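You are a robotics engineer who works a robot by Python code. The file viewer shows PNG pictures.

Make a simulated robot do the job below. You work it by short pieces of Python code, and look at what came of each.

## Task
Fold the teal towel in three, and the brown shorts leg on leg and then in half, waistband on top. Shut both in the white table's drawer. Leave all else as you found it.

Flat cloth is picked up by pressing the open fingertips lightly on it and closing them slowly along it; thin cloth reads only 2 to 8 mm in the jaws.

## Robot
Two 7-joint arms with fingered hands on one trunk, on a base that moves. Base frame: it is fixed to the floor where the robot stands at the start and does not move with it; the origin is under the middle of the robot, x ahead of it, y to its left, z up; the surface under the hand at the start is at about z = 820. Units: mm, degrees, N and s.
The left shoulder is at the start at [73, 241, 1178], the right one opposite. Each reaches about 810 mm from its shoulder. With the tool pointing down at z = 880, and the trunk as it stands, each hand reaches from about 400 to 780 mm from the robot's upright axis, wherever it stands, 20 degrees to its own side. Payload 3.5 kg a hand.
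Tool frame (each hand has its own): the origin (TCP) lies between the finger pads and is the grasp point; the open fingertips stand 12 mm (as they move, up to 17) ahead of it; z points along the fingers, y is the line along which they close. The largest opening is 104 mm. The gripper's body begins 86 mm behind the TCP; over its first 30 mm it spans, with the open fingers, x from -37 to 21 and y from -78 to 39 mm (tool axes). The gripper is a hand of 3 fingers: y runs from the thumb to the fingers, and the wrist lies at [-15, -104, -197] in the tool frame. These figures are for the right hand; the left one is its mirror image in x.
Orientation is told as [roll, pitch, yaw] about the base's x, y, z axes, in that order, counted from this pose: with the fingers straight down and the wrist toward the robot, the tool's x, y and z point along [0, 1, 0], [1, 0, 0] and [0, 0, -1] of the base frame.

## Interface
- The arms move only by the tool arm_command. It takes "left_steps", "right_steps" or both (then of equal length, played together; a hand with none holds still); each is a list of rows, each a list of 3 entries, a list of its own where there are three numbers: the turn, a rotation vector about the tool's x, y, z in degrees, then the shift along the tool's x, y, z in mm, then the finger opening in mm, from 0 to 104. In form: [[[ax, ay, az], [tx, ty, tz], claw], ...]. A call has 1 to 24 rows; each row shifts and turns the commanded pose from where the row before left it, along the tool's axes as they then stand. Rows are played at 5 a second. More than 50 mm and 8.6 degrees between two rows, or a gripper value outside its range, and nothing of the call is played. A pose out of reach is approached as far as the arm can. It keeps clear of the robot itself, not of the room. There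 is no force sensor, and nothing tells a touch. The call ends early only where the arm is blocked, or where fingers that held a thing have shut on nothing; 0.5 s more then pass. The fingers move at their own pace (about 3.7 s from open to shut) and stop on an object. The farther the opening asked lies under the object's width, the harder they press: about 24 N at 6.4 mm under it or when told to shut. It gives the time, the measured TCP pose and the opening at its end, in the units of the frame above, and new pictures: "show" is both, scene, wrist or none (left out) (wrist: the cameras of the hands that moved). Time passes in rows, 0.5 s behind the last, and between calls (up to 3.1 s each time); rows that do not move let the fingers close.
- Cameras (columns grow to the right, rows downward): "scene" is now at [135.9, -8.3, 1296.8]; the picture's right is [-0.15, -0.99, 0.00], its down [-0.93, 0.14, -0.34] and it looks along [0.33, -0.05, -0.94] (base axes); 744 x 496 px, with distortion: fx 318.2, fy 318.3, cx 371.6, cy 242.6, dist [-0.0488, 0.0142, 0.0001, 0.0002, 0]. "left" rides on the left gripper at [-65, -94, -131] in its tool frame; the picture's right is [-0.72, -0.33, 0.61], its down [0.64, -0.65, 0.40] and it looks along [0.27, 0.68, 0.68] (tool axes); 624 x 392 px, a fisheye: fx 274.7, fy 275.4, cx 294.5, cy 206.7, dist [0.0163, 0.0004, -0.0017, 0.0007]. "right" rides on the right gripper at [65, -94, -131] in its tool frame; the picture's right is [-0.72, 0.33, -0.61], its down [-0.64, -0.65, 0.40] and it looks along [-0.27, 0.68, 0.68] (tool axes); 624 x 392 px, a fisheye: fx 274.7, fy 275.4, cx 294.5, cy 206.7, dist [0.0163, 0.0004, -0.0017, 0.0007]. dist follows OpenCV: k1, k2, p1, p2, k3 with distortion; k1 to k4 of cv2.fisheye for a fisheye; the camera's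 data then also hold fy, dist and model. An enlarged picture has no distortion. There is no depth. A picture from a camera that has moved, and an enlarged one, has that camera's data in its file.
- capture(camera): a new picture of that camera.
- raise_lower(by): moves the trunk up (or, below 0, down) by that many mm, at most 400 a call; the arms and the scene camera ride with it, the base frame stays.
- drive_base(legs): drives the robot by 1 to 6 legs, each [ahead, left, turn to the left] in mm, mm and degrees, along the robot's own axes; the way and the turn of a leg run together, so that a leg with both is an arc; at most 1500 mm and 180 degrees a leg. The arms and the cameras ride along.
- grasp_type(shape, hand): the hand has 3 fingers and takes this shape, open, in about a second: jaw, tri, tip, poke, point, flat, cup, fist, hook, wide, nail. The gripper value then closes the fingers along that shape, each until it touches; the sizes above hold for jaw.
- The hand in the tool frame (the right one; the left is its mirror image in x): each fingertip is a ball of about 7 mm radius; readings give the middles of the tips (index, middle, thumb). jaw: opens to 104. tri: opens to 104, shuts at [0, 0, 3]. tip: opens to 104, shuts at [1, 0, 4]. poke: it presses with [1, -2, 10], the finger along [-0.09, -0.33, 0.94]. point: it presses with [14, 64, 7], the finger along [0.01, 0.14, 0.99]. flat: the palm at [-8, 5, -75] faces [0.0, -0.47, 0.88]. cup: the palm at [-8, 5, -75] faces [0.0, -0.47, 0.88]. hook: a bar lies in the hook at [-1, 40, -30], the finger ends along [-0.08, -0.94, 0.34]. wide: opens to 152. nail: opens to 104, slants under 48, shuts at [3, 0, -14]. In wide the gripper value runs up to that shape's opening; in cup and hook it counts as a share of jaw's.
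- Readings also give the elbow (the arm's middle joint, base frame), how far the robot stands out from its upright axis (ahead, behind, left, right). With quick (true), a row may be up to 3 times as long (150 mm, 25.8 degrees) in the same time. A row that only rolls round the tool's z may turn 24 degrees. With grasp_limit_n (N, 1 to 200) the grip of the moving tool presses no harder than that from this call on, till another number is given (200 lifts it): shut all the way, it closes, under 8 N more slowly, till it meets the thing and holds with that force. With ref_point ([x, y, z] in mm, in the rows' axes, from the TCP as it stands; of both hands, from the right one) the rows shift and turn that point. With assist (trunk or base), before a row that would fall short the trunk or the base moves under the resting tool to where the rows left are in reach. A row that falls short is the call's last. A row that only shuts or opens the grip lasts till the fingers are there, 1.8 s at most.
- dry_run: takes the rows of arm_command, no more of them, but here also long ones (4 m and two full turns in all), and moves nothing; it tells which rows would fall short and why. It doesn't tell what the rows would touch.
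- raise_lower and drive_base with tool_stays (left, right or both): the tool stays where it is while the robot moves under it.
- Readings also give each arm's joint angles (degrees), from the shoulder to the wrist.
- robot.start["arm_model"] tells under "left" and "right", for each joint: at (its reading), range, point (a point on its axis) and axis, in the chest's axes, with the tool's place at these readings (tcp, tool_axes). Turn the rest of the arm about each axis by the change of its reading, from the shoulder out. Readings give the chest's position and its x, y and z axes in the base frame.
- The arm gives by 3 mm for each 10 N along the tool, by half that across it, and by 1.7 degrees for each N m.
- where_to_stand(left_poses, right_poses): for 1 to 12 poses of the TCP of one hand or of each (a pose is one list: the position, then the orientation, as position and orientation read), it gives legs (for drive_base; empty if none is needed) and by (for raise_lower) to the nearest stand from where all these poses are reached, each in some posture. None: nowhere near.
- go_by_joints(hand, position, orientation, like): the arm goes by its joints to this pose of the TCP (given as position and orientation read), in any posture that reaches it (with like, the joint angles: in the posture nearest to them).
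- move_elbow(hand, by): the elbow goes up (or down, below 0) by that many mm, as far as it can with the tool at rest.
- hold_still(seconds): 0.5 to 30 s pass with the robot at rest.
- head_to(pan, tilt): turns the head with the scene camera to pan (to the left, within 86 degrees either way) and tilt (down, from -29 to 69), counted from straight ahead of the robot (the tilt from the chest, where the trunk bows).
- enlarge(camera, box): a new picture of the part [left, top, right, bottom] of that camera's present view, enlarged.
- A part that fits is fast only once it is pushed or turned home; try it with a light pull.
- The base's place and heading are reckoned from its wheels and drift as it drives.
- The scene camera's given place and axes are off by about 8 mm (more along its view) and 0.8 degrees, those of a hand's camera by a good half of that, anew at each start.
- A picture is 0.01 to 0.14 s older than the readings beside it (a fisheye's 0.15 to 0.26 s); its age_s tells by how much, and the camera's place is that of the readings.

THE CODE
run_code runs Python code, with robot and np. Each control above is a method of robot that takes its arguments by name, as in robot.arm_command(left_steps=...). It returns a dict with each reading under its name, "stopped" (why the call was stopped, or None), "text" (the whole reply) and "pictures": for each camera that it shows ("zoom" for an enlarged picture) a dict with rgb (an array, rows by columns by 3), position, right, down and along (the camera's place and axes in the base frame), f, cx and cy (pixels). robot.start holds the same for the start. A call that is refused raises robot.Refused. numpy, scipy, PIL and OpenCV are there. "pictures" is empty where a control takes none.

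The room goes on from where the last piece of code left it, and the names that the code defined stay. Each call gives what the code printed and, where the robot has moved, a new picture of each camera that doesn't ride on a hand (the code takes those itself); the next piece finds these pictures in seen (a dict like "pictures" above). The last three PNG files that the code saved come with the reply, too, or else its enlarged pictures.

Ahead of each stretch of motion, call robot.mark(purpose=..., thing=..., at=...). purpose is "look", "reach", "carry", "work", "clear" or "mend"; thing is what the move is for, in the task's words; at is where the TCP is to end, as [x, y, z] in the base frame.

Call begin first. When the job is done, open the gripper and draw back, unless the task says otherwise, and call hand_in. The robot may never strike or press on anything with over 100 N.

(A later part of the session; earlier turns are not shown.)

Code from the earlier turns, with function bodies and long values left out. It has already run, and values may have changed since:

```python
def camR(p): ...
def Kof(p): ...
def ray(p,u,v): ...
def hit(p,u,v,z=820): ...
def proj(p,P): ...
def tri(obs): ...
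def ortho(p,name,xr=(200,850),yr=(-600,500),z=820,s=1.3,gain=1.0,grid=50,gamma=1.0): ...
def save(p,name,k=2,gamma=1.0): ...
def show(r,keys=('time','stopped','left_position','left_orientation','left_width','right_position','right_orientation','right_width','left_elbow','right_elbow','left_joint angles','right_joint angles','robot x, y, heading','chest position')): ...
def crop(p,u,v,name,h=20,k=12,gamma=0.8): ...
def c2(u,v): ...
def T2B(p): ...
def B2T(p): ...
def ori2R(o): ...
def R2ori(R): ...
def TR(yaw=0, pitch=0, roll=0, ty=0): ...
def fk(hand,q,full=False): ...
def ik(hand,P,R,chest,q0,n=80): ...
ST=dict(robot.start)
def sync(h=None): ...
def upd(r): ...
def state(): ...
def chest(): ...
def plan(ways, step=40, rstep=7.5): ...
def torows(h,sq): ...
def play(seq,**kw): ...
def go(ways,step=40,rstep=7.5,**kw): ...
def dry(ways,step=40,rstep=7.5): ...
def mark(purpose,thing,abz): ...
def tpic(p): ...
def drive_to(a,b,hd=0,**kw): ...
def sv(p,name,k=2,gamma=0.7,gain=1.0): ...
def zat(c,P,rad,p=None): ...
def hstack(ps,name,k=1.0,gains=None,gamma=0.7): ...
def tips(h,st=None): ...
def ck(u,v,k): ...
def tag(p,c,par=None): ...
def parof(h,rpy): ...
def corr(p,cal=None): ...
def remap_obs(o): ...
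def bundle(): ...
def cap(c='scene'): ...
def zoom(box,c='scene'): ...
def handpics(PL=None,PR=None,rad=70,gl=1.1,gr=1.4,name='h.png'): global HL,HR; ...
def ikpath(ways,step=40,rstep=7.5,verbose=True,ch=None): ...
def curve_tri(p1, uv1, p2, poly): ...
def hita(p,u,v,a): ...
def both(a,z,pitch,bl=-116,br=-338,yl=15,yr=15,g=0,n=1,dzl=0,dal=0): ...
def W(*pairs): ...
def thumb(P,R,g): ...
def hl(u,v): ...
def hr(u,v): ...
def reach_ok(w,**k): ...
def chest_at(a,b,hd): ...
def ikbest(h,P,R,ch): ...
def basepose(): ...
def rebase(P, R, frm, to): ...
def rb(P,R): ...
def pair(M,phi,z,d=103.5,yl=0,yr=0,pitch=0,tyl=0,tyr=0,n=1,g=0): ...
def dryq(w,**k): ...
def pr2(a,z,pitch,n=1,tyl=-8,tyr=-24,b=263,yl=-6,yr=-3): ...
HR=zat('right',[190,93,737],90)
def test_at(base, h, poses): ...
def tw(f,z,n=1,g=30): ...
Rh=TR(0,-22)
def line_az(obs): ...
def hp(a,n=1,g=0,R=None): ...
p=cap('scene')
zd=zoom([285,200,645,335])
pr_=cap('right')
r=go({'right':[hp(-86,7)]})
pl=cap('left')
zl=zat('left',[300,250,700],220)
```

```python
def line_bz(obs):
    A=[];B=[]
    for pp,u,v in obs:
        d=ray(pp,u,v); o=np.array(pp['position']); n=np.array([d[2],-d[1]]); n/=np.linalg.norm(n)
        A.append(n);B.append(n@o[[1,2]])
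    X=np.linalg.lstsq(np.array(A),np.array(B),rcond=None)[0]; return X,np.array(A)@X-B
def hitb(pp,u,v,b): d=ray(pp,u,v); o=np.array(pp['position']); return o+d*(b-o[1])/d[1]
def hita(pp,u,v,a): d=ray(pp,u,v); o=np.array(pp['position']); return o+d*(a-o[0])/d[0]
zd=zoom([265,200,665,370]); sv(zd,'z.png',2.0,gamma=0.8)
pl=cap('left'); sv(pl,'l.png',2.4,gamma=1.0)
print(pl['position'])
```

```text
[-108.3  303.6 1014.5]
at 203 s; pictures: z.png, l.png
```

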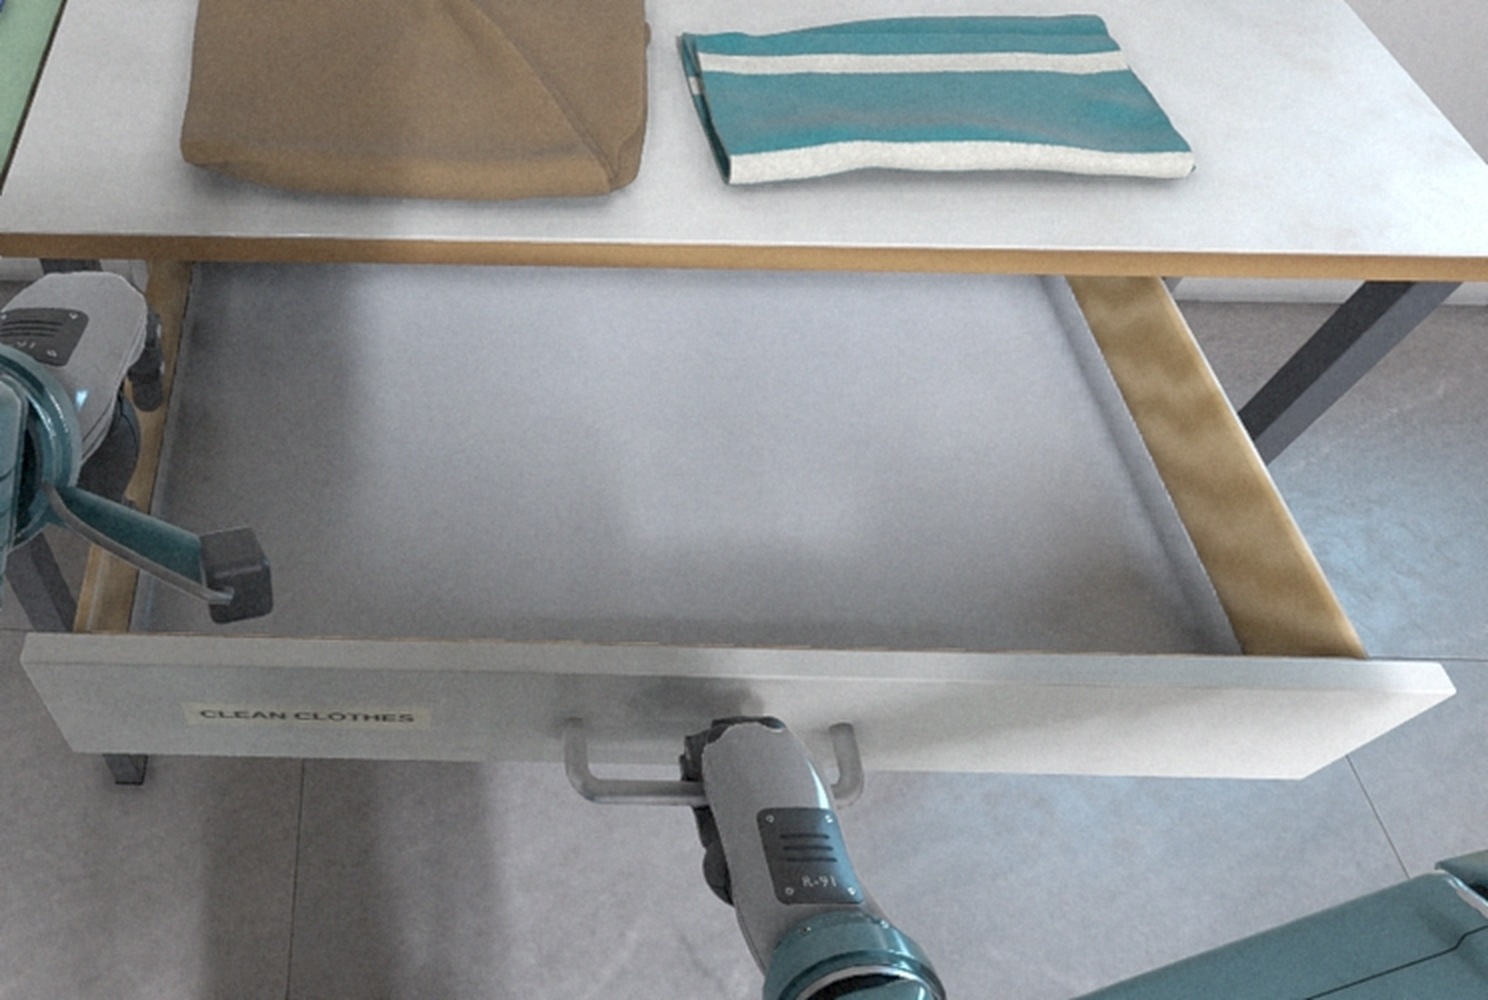

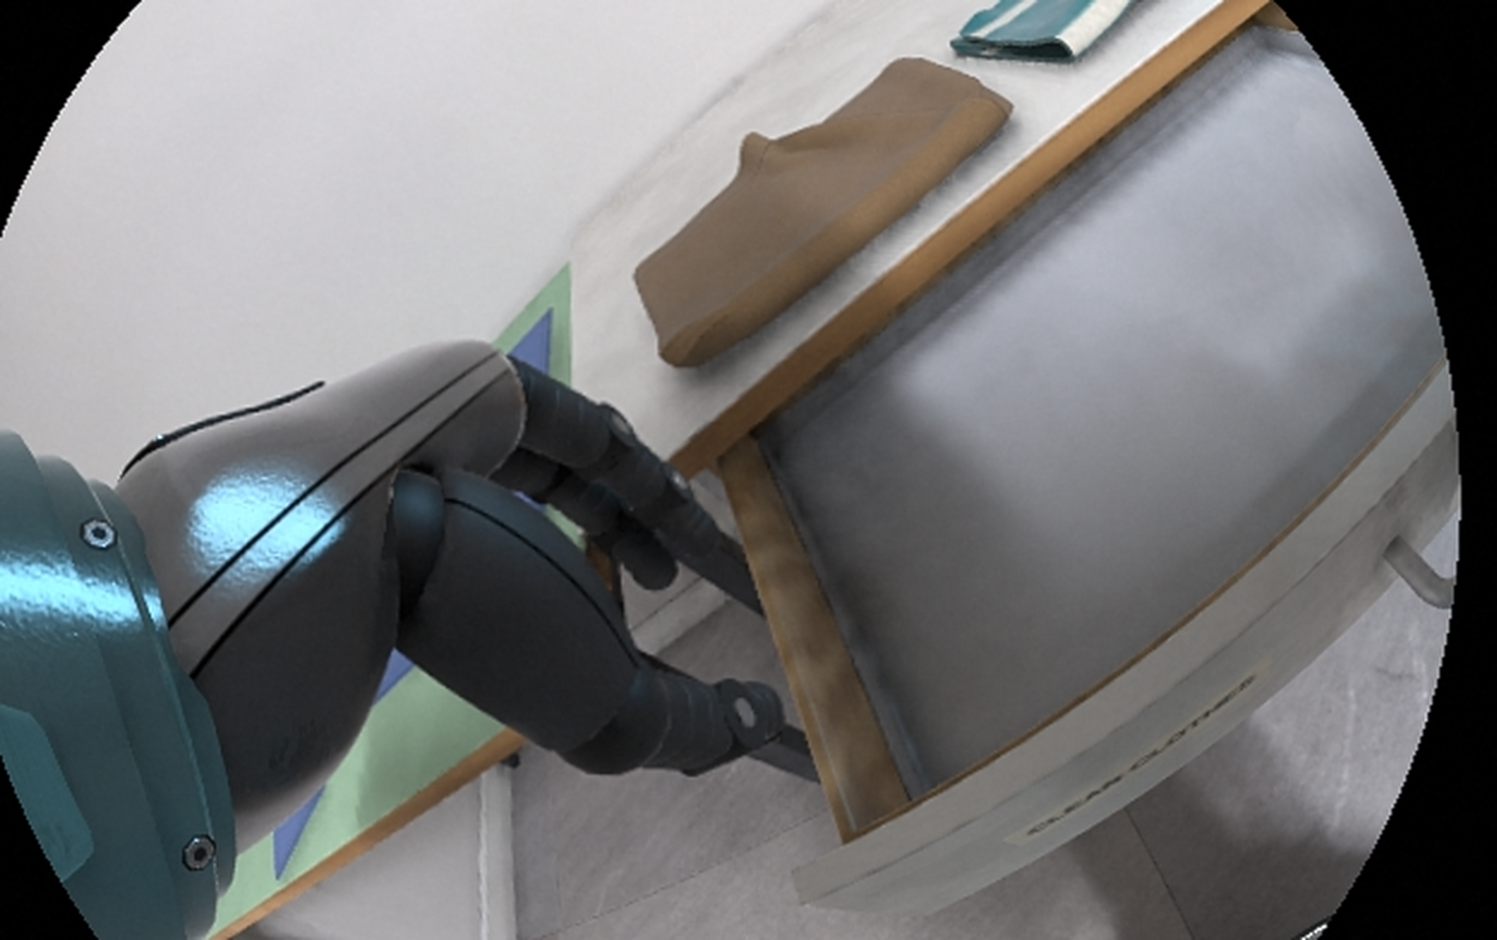

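```python
zl_=lambda u,v:(zl,*ck(u,v,1.5)); zd_=lambda u,v:(zd,*ck(u,v,2)); pl_=lambda u,v:(pl,*ck(u,v,2.4))
print('right liner top',line_bz([zl_(900,281),zd_(1150,455)]))
print('right floor',line_bz([zl_(900,318),zd_(1120,455)]))
print('right wall top',line_bz([zl_(900,152),zd_(1262,460)]))
print('left liner top',line_bz([pl_(850,660),zd_(158,460)]))
print('left floor',line_bz([pl_(872,660),zd_(168,460)]))
print('left wall top outer',line_bz([pl_(785,670),zd_(80,610)]))
for b in (-205,-215,-225):
    print(b,'back liner top',hitb(*zl_(668,343),b),'back floor',hitb(*zl_(672,372),b), 'scene floor',hitb(*zd_(1120,455),b),'rim',hitb(*zd_(1150,455),b),'top',hitb(*zd_(1262,460),b))
print('front top right corner',hita(*zd_(1456,690),-43),'bottom',hita(*zd_(1303,778),-43),'left',hita(*zd_(21,662),-40),hita(*zd_(74,752),-40))
print('front inner top',hit(*zd_(700,645),795),hit(*zd_(700,676),795))
```

```text
right liner top (array([-233.,  702.]), array([-0., -0.]))
right floor (array([-230.3,  679.8]), array([0., 0.]))
right wall top (array([-241.4,  771.2]), array([0., 0.]))
left liner top (array([405.7, 720.7]), array([0., 0.]))
left floor (array([416.3, 648.7]), array([0., 0.]))
left wall top outer (array([421.4, 770.8]), array([0., 0.]))
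-205 back liner top [ 316.2 -205.   717.7] back floor [ 310.7 -205.   692.3] scene floor [ 137.8 -205.   713.1] rim [ 121.5 -205.   737.4] top [  68.7 -205.   811.4]
-215 back liner top [ 324.5 -215.   711.9] back floor [ 318.9 -215.   686. ] scene floor [ 146.7 -215.   700. ] rim [ 130.1 -215.   724.7] top [  76.1 -215.   800.3]
-225 back liner top [ 332.9 -225.   706. ] back floor [ 327.2 -225.   679.6] scene floor [ 155.6 -225.   686.8] rim [ 138.7 -225.   712.1] top [  83.5 -225.   789.3]
front top right corner [ -43.  -269.1  775.5] bottom [ -43.  -271.6  648.3] left [-40.  440.8 786.6] [-40.  440.5 663.6]
front inner top [-31.8 107.5 795. ] [-47.7 110.1 795. ]
at 203 s; pictures: none, as the robot has not moved
```

```python
mark('work','drawer',[-130,95,718.5])
a=-86
while a>-150:
    a-=8
    r=go({'right':[hp(a,1)]}); P=B2T(ST['right_position']); print(a,P,round(P[0]-a,1))
    if r['stopped'] or P[0]-a>8.3: break
a_stop=P[0]
```

```text
-94 [-87.3  93.7 717.6] 6.7
-102 [-95.4  93.7 717.4] 6.6
-110 [-103.3   93.8  717.5] 6.7
-118 [-111.4   93.9  717.4] 6.6
-126 [-119.4   93.9  717.3] 6.6
-134 [-127.4   93.8  717. ] 6.6
-142 [-134.7   93.7  717.1] 7.3
-150 [-143.5   93.7  717.3] 6.5
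at 208 s; pictures: scene
```

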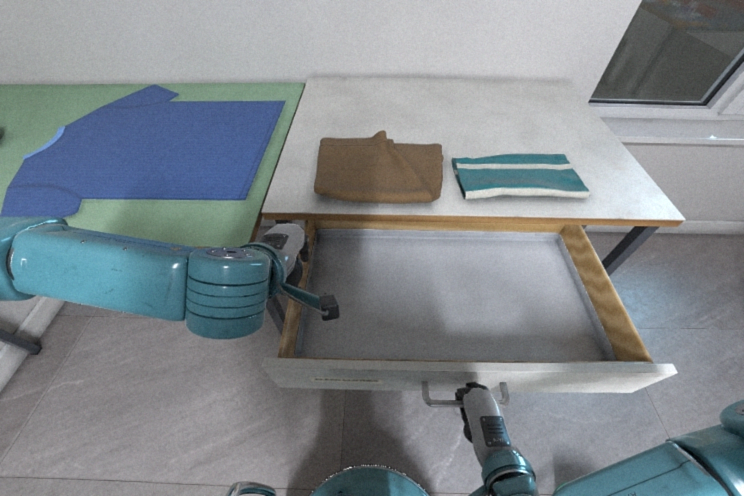

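```python
p_open=cap('scene')
zd=zoom([250,205,690,410]); sv(zd,'z.png',2.0,gamma=0.8)
zl=zat('left',[100,250,700],260); sv(zl,'l.png',1.5,gamma=0.9)
zs=zoom([305,120,455,215]); sv(zs,'z2.png',1.6,gamma=0.7,gain=1.1)
```

```text
at 208 s; pictures: z.png, l.png, z2.png
```

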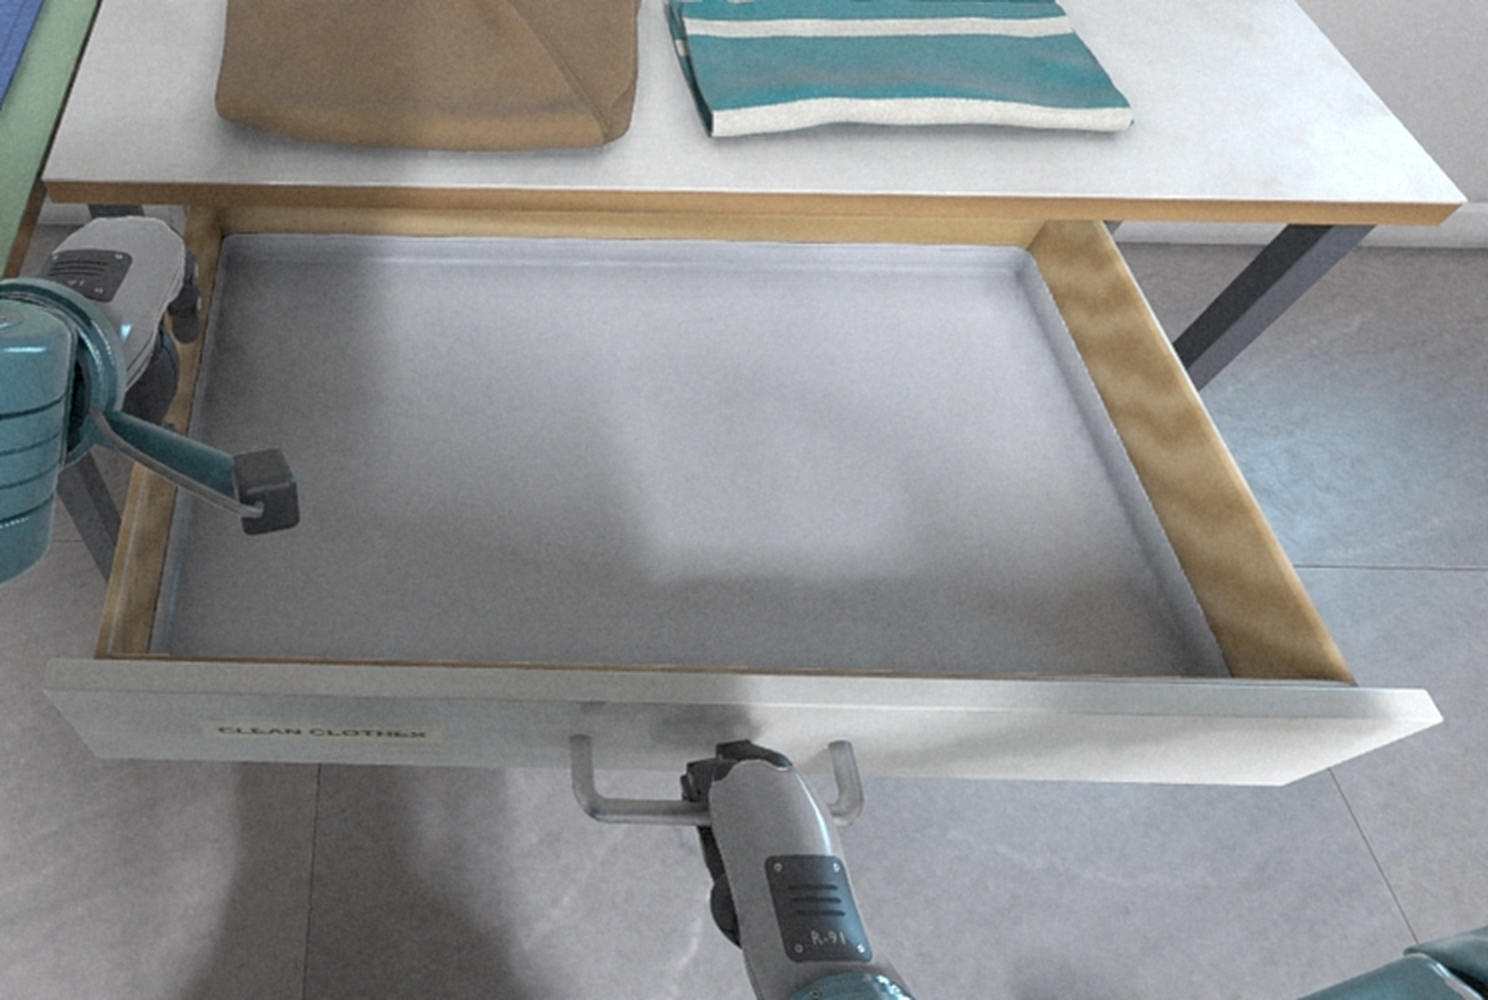

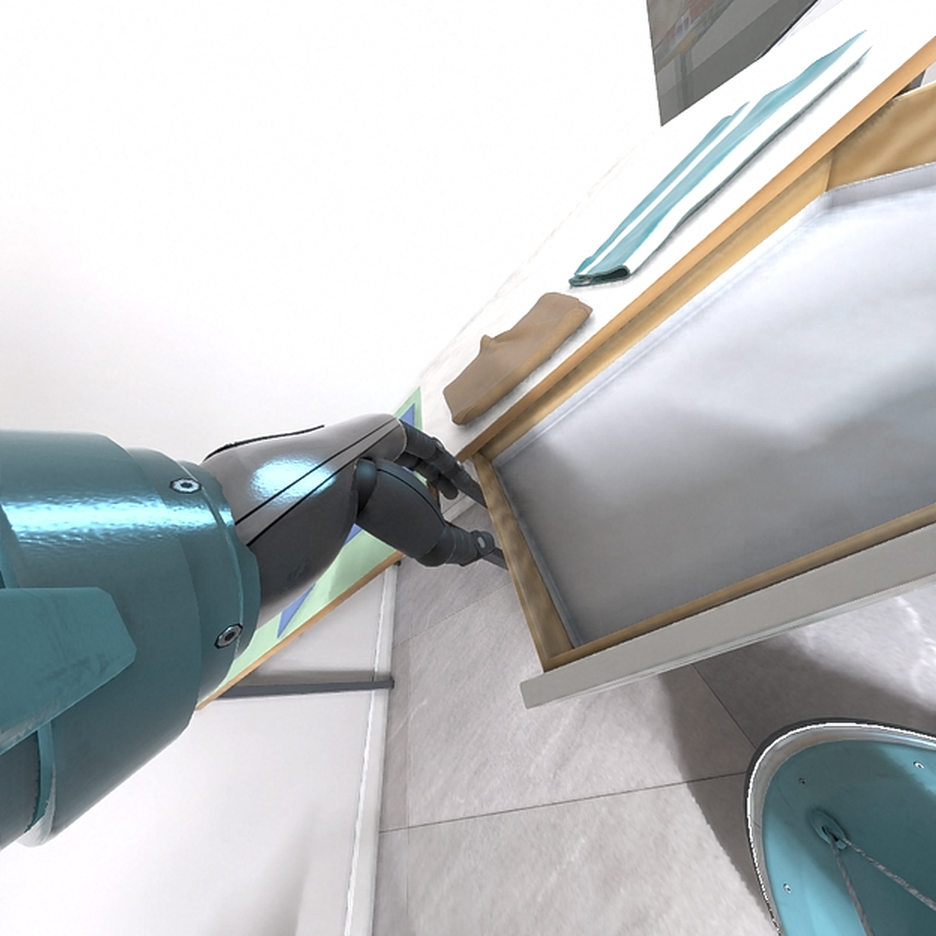

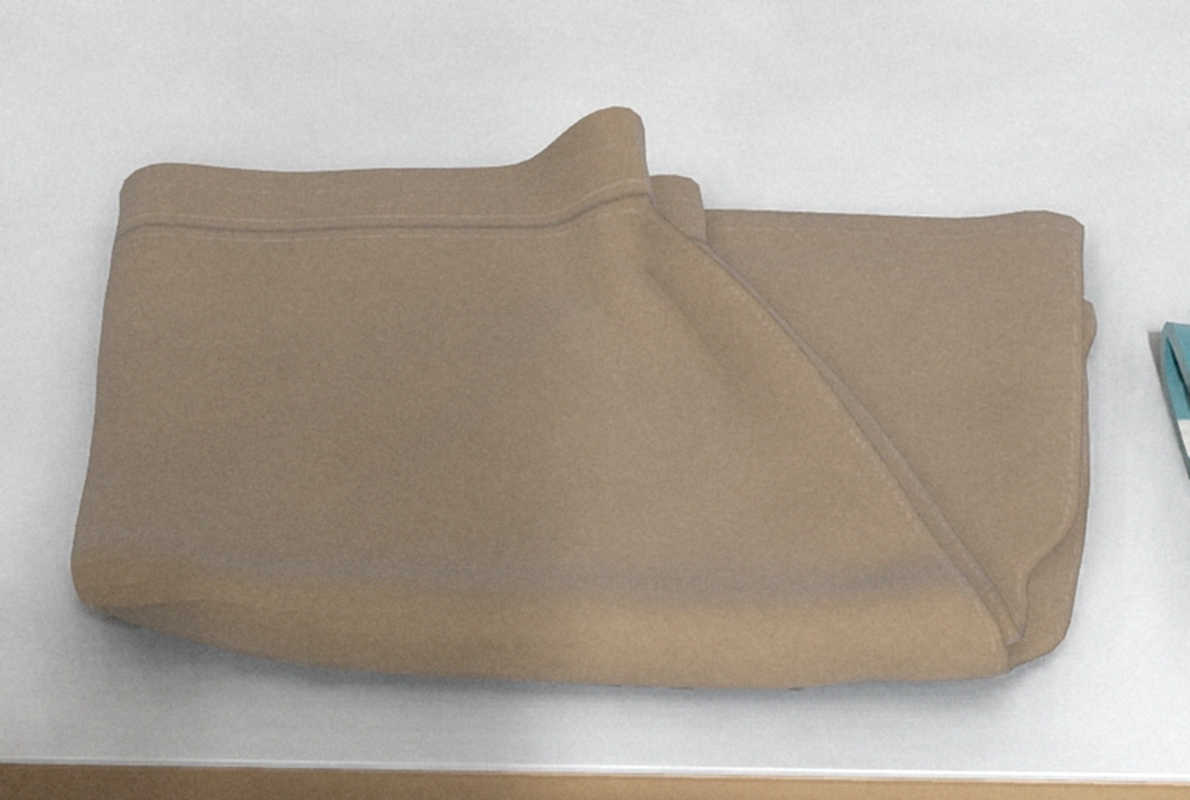

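```python
zl_=lambda u,v:(zl,*ck(u,v,1.5)); zd_=lambda u,v:(zd,*ck(u,v,2)); zs_=lambda u,v:(zs,*ck(u,v,1.6))
print('front panel left outer top',tri([zl_(528,709),zd_(44,688)]))
print('front panel left inner top',tri([zl_(520,683),zd_(49,657)]))
print('liner back-left top',tri([zl_(494,459),zd_(224,236)]))
print('liner back-right top',tri([zl_(828,190),zd_(1028,249)]))
print('inner front wall',line_az([zl_(750,576),zd_(400,658)]))
print('back floor line',line_az([zl_(680,322),zd_(620,268)]),'back rim',line_az([zl_(680,304),zd_(620,239)]))
print('table edge',line_az([zl_(700,259),zd_(620,190)]))
for zz in (675,685): print(zz,hit(*zd_(235,262),zz),hit(*zd_(1015,274),zz),hit(*zd_(168,640),zz),hit(*zd_(1190,660),zz))
print('shorts left corner',tri([zl_(458,424),zs_(85,600)]),'right',tri([zl_(592,316),zs_(1055,655)]))
for u,v in [(200,655),(400,680),(700,686),(950,678)]: print(hit(*zs_(u,v),828),hit(*zs_(u,v),836))
```

```text
front panel left outer top (array([-97.5, 447. , 771.5]), array([1.2, 1.2]))
front panel left inner top (array([-81. , 448.3, 770.6]), array([1.2, 1.2]))
liner back-left top (array([257.1, 394.9, 727.4]), array([5.6, 5.6]))
liner back-right top (array([ 277.9, -235.3,  700.4]), array([3.6, 3.6]))
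inner front wall (array([-69.2, 737.8]), array([-0., -0.]))
back floor line (array([228. , 726.9]), array([0., 0.])) back rim (array([243.6, 742. ]), array([-0.,  0.]))
table edge (array([280.5, 756.7]), array([-0., -0.]))
675 [275.1 400.7 675. ] [ 268.7 -234.6  675. ] [-37.1 407.8 675. ] [ -43.8 -229.4  675. ]
685 [266.6 398.5 685. ] [ 260.3 -227.   685. ] [-40.7 405.5 685. ] [ -47.4 -221.9  685. ]
shorts left corner (array([269.2, 389.2, 839. ]), array([0.5, 0.5])) right (array([284.5, 103.8, 807.2]), array([1.2, 1.2]))
[258.2 356.5 828. ] [249.5 354.9 836. ]
[248.3 298.3 828. ] [239.9 297.7 836. ]
[246.8 212.5 828. ] [238.3 213.2 836. ]
[250.8 140.7 828. ] [242.3 142.6 836. ]
at 208 s; pictures: none, as the robot has not moved
```

```python
RLs=TR(-7,-12); RRs=TR(1,-12)
PL=thumb([244,362,829],RLs,40); PR=thumb([231,160,829],RRs,40); print(PL,PR)
mark('clear','drawer handle',[-155,94,790])
r=go({'right':[([-143.5,93.8,718],Rh,26,1),(None,None,28,1)]})
w={'right':[([-147,94,738],Rh,28,1),([-153,96,790],TR(0,-18),30,2),([-115,106,848],TR(0,-14),34,2),([150,150,890],RRs,40,7),(PR+[-6,0,36],RRs,40,3)],
   'left':[(None,None,None),(None,None,None),([20,374,904],None,40),([180,366,895],RLs,40),(PL+[-6,0,36],RLs,40)]}
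if reach_ok(w):
    mark('reach','brown shorts',(PL+PR)/2)
    r=go(w); state()
handpics([262,362,835],[250,160,835],rad=70,gl=1.0,gr=1.2)
```

```text
[270.2 358.8 837.2] [257.4 160.5 837.2]
15 rows: right hand would fall short: row 4, 5 (row 4: joint 4 at its end (1 is at the shoulder); short by 21.0 mm and 1.0 degrees; another posture of the arm reaches the last pose; with assist the robot looks for a place from which the rows are in reach)
left fingertips at the last pose, as now bent (base frame): [[399.0, 221.0, 876.0], [407.0, 236.0, 876.0], [350.0, 253.0, 864.0]]
right fingertips at the last pose, as now bent (base frame): [[315.0, 58.0, 873.0], [309.0, 41.0, 875.0], [274.0, 67.0, 867.0]]
at 210 s; pictures: scene, h.png
```

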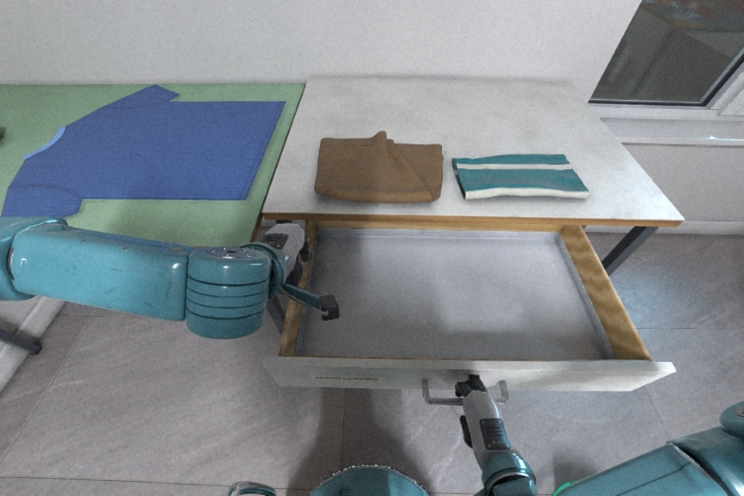

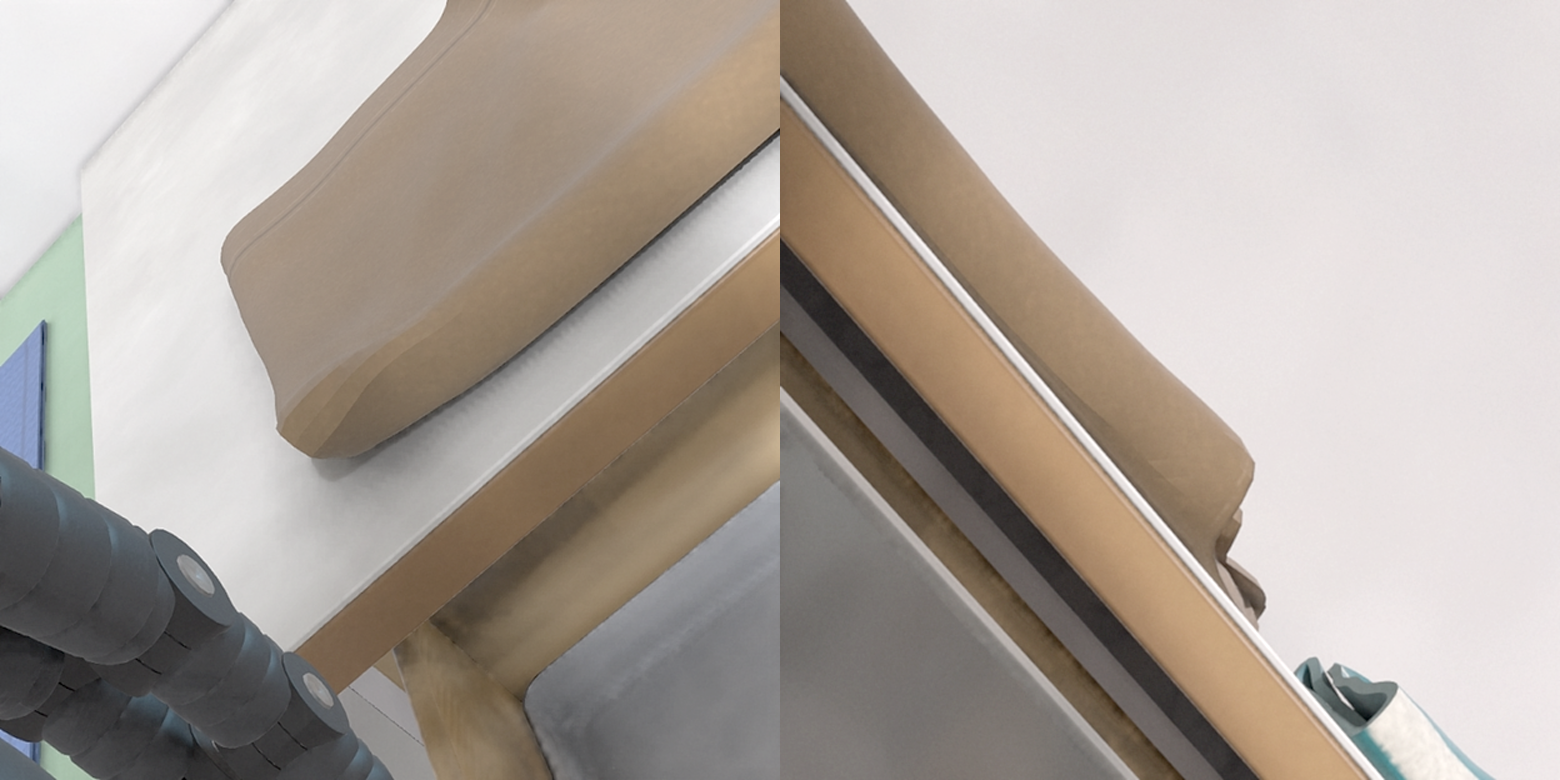

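```python
state()
zd2=zoom([250,205,690,410]); sv(zd2,'z.png',2.0,gamma=0.8)
w={'right':[([-148,94,738],Rh,28,1),([-149,92,785],TR(0,-25),30,2),([-128,92,824],TR(0,-27),32,1),([-60,100,845],TR(0,-24),34,2),([150,150,885],RRs,40,6),(PR+[-6,0,36],RRs,40,3)],
   'left':[(None,None,None),(None,None,None),(None,None,None),([20,374,904],None,40),([180,366,895],RLs,40),(PL+[-6,0,36],RLs,40)]}
print(dryq(w))
```

```text
t 209.8 stopped None
left abz [  3.1 374.2 904.7] rpy [-0.  -9.9  2.1] w 42.5 | cmd [  3.9 374.  904.5] 44.0 | q [81.3, 37.5, -96.2, 135.5, 22.4, -96.7, 98.7] elb [-117.4  663.  1100. ]
right abz [-148.1   95.8  717.1] rpy [ -0.2 -22.1   0.5] w 30.3 | cmd [-143.5   93.8  718. ] 28.0 | q [40.6, 42.8, -119.2, 123.4, -44.0, -96.0, 113.8] elb [-242.3 -166.9  969. ]
base [-436.1  259.2] 0.6000000000000014 chest [-379.9  259.8 1181.5] [0.9258, -0.3483, -0.1471] trunk [-276.0, 478.0]
every row is in reach
at 210 s; pictures: scene, z.png
```

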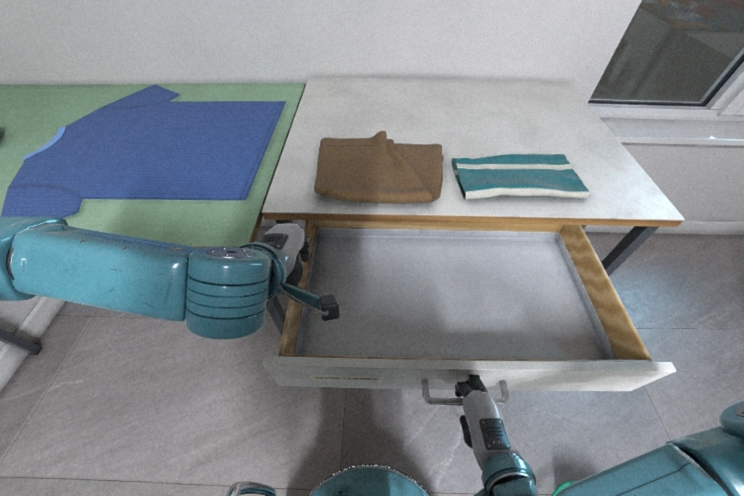

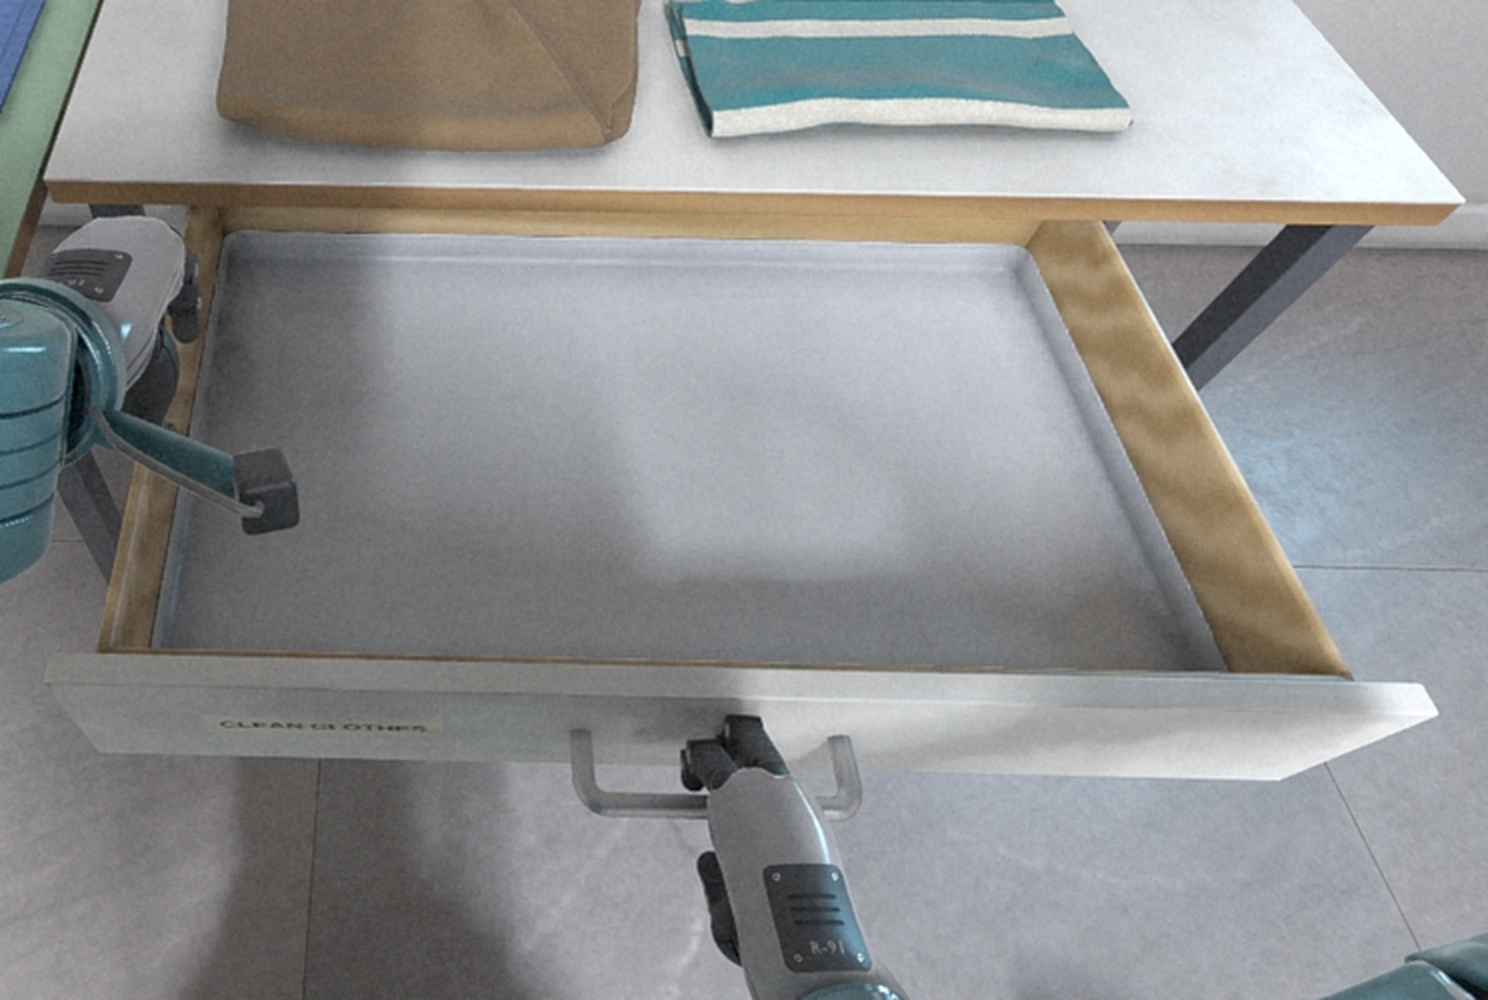

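```python
w={'right':[([-149.5,94,740],TR(0,-25),28,1),([-155,90,788],TR(0,-29),28,2),([-138,90,826],TR(0,-31),30,1),([-60,100,848],TR(0,-26),34,2),([150,150,885],RRs,40,6),(PR+[-6,0,36],RRs,40,3)],
   'left':[(None,None,None),(None,None,None),(None,None,None),([20,374,904],None,40),([180,366,895],RLs,40),(PL+[-6,0,36],RLs,40)]}
if reach_ok(w):
    mark('reach','brown shorts',(PL+PR)/2)
    r=go(w); state()
handpics([262,362,835],[250,160,835],rad=70,gl=1.0,gr=1.2)
```

```text
17 rows: every row is in reach
left fingertips at the last pose, as now bent (base frame): [[399.0, 221.0, 876.0], [407.0, 236.0, 876.0], [350.0, 253.0, 864.0]]
right fingertips at the last pose, as now bent (base frame): [[315.0, 58.0, 873.0], [310.0, 41.0, 875.0], [274.0, 66.0, 867.0]]
t 214.4 stopped None
left abz [265.  358.4 874.2] rpy [  0.1 -12.1  -6.9] w 39.8 | cmd [264.2 358.8 873.2] 40.0 | q [84.8, 19.4, -93.2, 67.0, 37.0, -46.5, 63.9] elb [ -76.1  574.9 1108. ]
right abz [252.1 160.3 873.3] rpy [ -0.1 -12.1   1.2] w 39.8 | cmd [251.4 160.5 873.2] 40.0 | q [75.5, 20.2, -78.2, 72.7, 25.6, -58.7, 63.7] elb [ -85.5  -56.4 1070. ]
base [-436.   259.2] 0.6000000000000014 chest [-379.3  259.5 1182.1] [0.9257, -0.3483, -0.1473] trunk [-276.0, 478.0]
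at 214 s; pictures: scene, h.png
```

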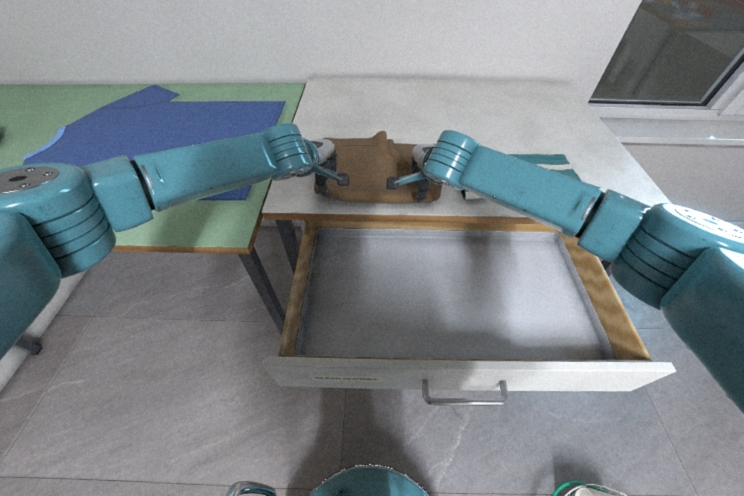

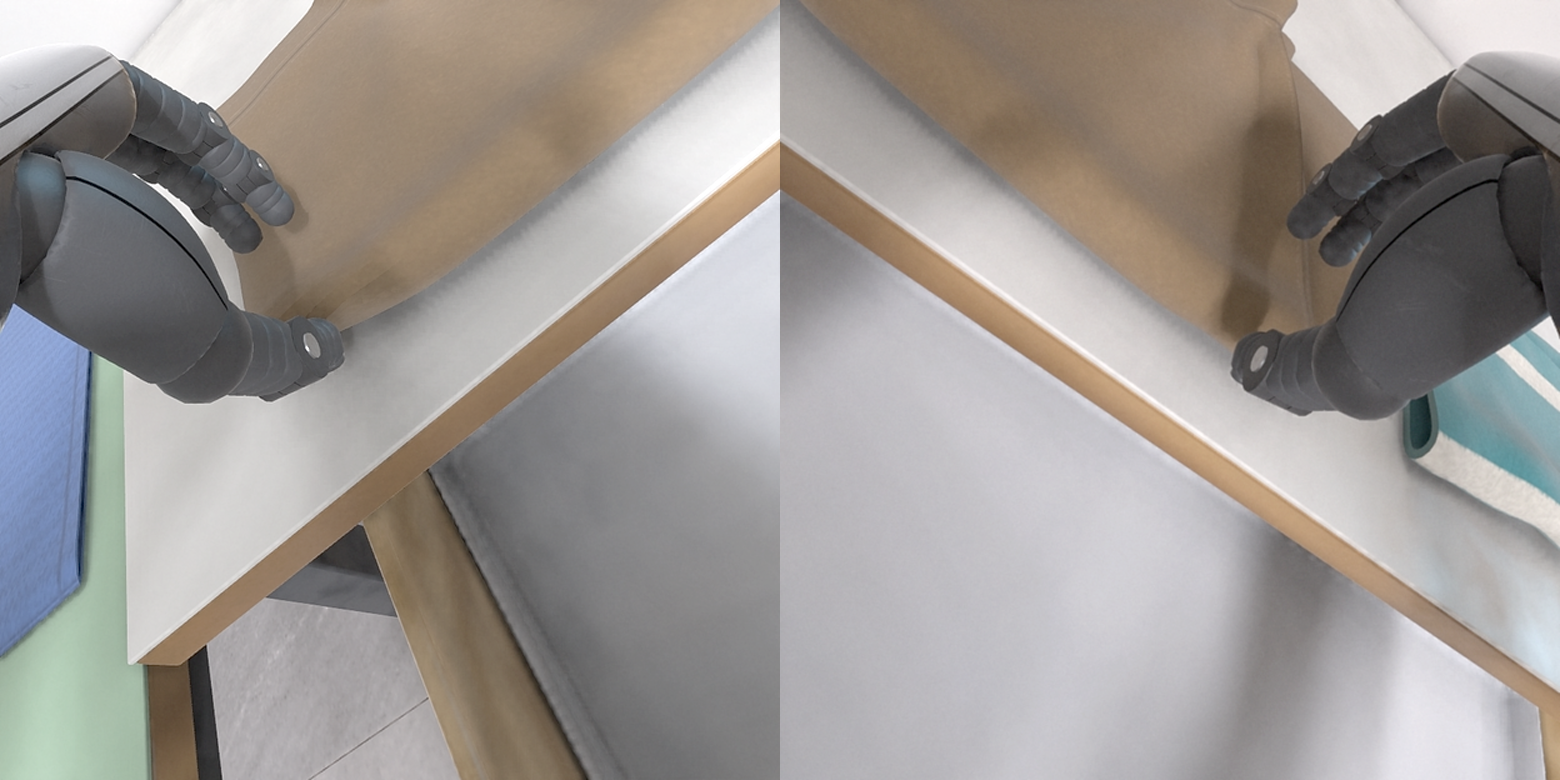

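```python
print(HL['position'],HR['position'])
for o in [hl(345,330),hl(420,293),hl(520,220),hr(1228,350),hr(1130,283),hr(1000,178)]: print(hit(*o,829),hit(*o,833))
print('table edge',hit(*hl(400,455),821),hit(*hr(1200,437),821))
print('table edge tri',line_az([hl(400,455),zl_(520,415)]), line_az([hl(400,455),(zd2,*ck(300,185,2))]))
print('left liner rim',line_bz([hl(500,610),hl(440,490),(zd2,*ck(185,450,2))]))
pr_=cap('right'); pl=cap('left'); hstack([pl,pr_],'h.png',k=1.3,gains=[1.0,1.2])
```

```text
[138.5 306.8 979.9] [132.3 217.4 980.2]
[268.3 365.2 829. ] [264.8 363.7 833. ]
[258.  333.4 829. ] [254.8 332.6 833. ]
[253.1 291.5 829. ] [250.1 291.9 833. ]
[247.5 155.2 829. ] [244.4 156.8 833. ]
[244.7 199.3 829. ] [241.7 199.8 833. ]
[246.4 252.9 829. ] [243.4 252.  833. ]
table edge [223.  371.3 821. ] [218.7 148.1 821. ]
table edge tri (array([246.1, 777.5]), array([0., 0.])) (array([226.8, 813.7]), array([ 0., -0.]))
left liner rim (array([412.8, 692.7]), array([ 0.9, -0.9,  0. ]))
at 214 s; pictures: h.png
```

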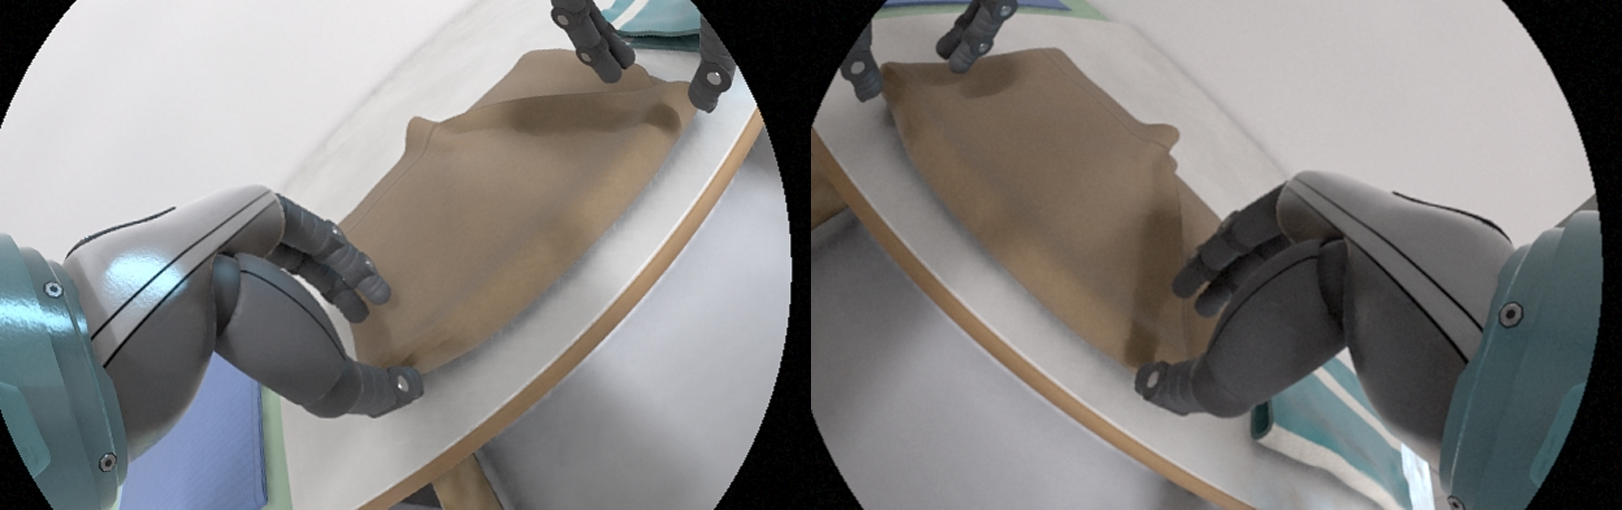

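```python
PL=thumb([248,362,829.3],RLs,40); PR=thumb([231,161,829.3],RRs,40)
dL=np.array([8*np.cos(np.radians(-7)),8*np.sin(np.radians(-7)),0]); dR=np.array([8,0,0])
w={'left':[(PL+[-2,0,12],RLs,40,2),(PL,RLs,40,2),(PL+dL,RLs,8,9),(None,None,0,2),(None,None,0,2)],
   'right':[(PR+[-2,0,12],RRs,40,2),(PR,RRs,40,2),(PR+dR,RRs,8,9),(None,None,0,2),(None,None,0,2)]}
if reach_ok(w):
    r=go(w); state(); print(tips('left'),tips('right'))
handpics(rad=70,gl=1.0,gr=1.2)
```

```text
17 rows: every row is in reach
left fingertips at the last pose, as now bent (base frame): [[413.0, 214.0, 839.0], [421.0, 229.0, 839.0], [369.0, 245.0, 829.0]]
right fingertips at the last pose, as now bent (base frame): [[334.0, 52.0, 839.0], [329.0, 36.0, 839.0], [282.0, 65.0, 828.0]]
t 219.9 stopped None
left abz [282.9 356.4 841.4] rpy [ -0.  -12.4  -6.9] w 11.6 | cmd [282.1 357.8 837.5] 0.0 | q [81.3, 13.9, -92.9, 54.5, 37.1, -39.6, 60.4] elb [ -75.7  546.1 1089. ]
right abz [266.4 162.4 839.4] rpy [ -0.1 -12.3   1.3] w 5.1 | cmd [265.4 161.5 837.5] 0.0 | q [73.1, 16.0, -78.2, 62.6, 23.6, -51.9, 62.6] elb [ -86.1  -35.2 1057. ]
base [-436.   259.2] 0.6000000000000014 chest [-380.1  259.5 1182.2] [0.9259, -0.3483, -0.1465] trunk [-276.0, 478.0]
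[[293.4 347.9 841.2]
 [297.6 365.3 840.9]
 [275.9 356.  839.1]] [[277.5 166.2 838.1]
 [275.6 152.1 838.5]
 [261.8 160.9 836.2]]
at 220 s; pictures: scene, h.png
```

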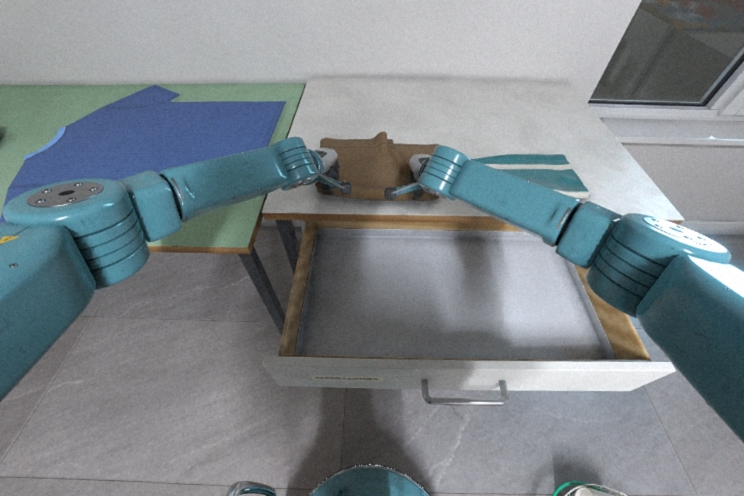

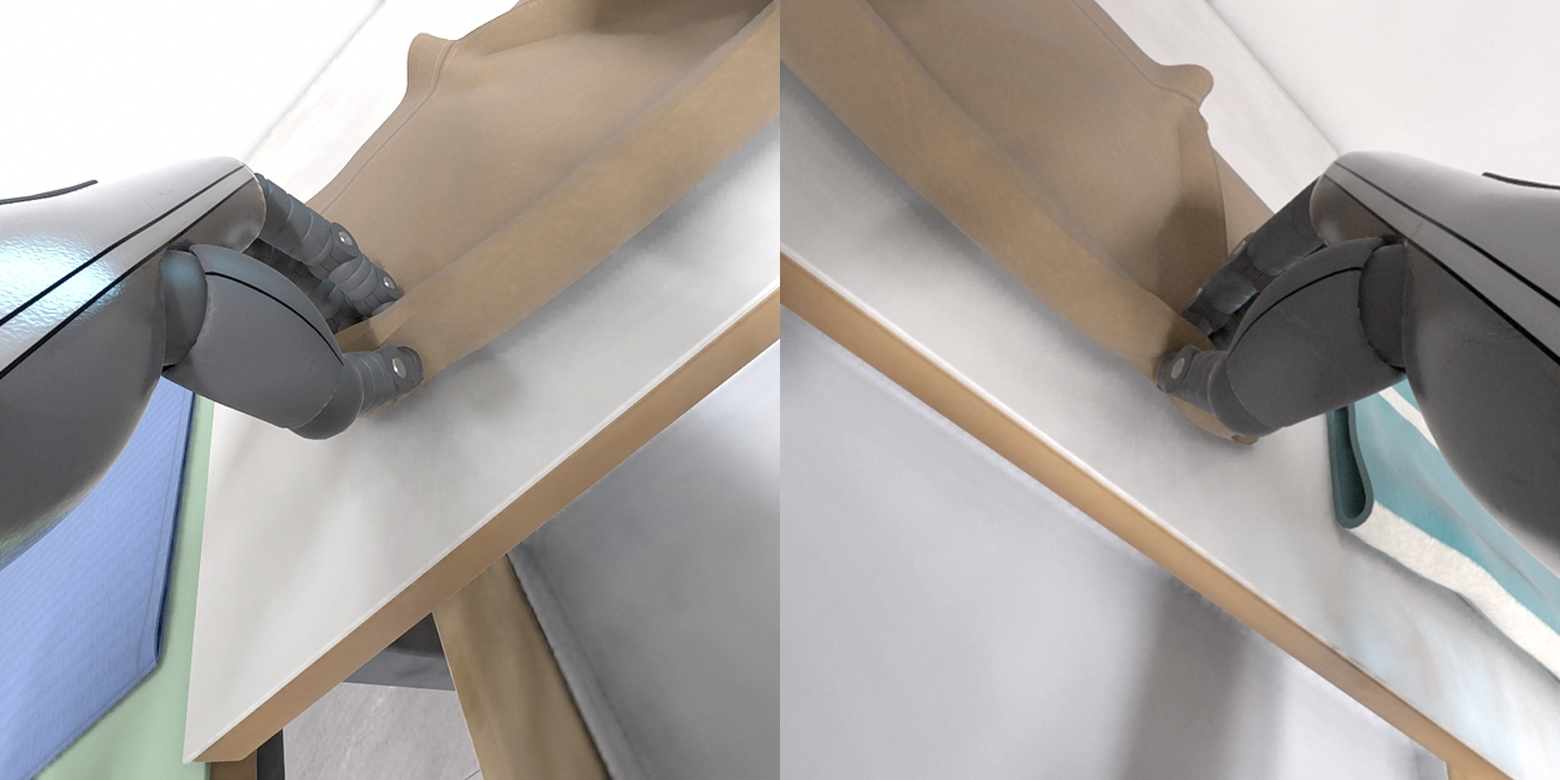

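```python
L0=PL+dL; R0=PR+dR
w={'left':[(L0+[0,0,12],RLs,0,1),([279,357,895],TR(-4,-12),0,3)],'right':[(R0+[0,0,12],RRs,0,1),([270,160.5,895],TR(0,-12),0,3)]}
if reach_ok(w):
    mark('carry','brown shorts',[275,259,895])
    r=go(w); state()
handpics([290,340,870],[285,135,865],rad=90,gl=1.0,gr=1.3)
zs=zoom([305,120,455,215]); sv(zs,'z2.png',1.6,gamma=0.7,gain=1.1)
```

```text
4 rows: every row is in reach
left fingertips at the last pose, as now bent (base frame): [[396.0, 221.0, 895.0], [406.0, 237.0, 895.0], [383.0, 234.0, 893.0]]
right fingertips at the last pose, as now bent (base frame): [[322.0, 55.0, 894.0], [316.0, 39.0, 893.0], [306.0, 55.0, 891.0]]
t 221.3 stopped None
left abz [279.7 356.4 895.7] rpy [  0.  -12.1  -4.2] w 8.2 | cmd [279. 357. 895.] 0.0 | q [87.2, 16.7, -92.8, 63.0, 39.9, -48.4, 62.9] elb [ -69.8  561.3 1120. ]
right abz [271.3 161.  894.6] rpy [ -0.1 -11.7   0.2] w 4.8 | cmd [270.  160.5 895. ] 0.0 | q [78.6, 17.5, -77.3, 67.1, 29.3, -58.6, 60.4] elb [ -76.6  -43.3 1084. ]
base [-436.   259.2] 0.6000000000000014 chest [-379.1  259.6 1181.9] [0.9257, -0.3483, -0.1477] trunk [-276.0, 478.0]
at 222 s; pictures: scene, h.png, z2.png
```

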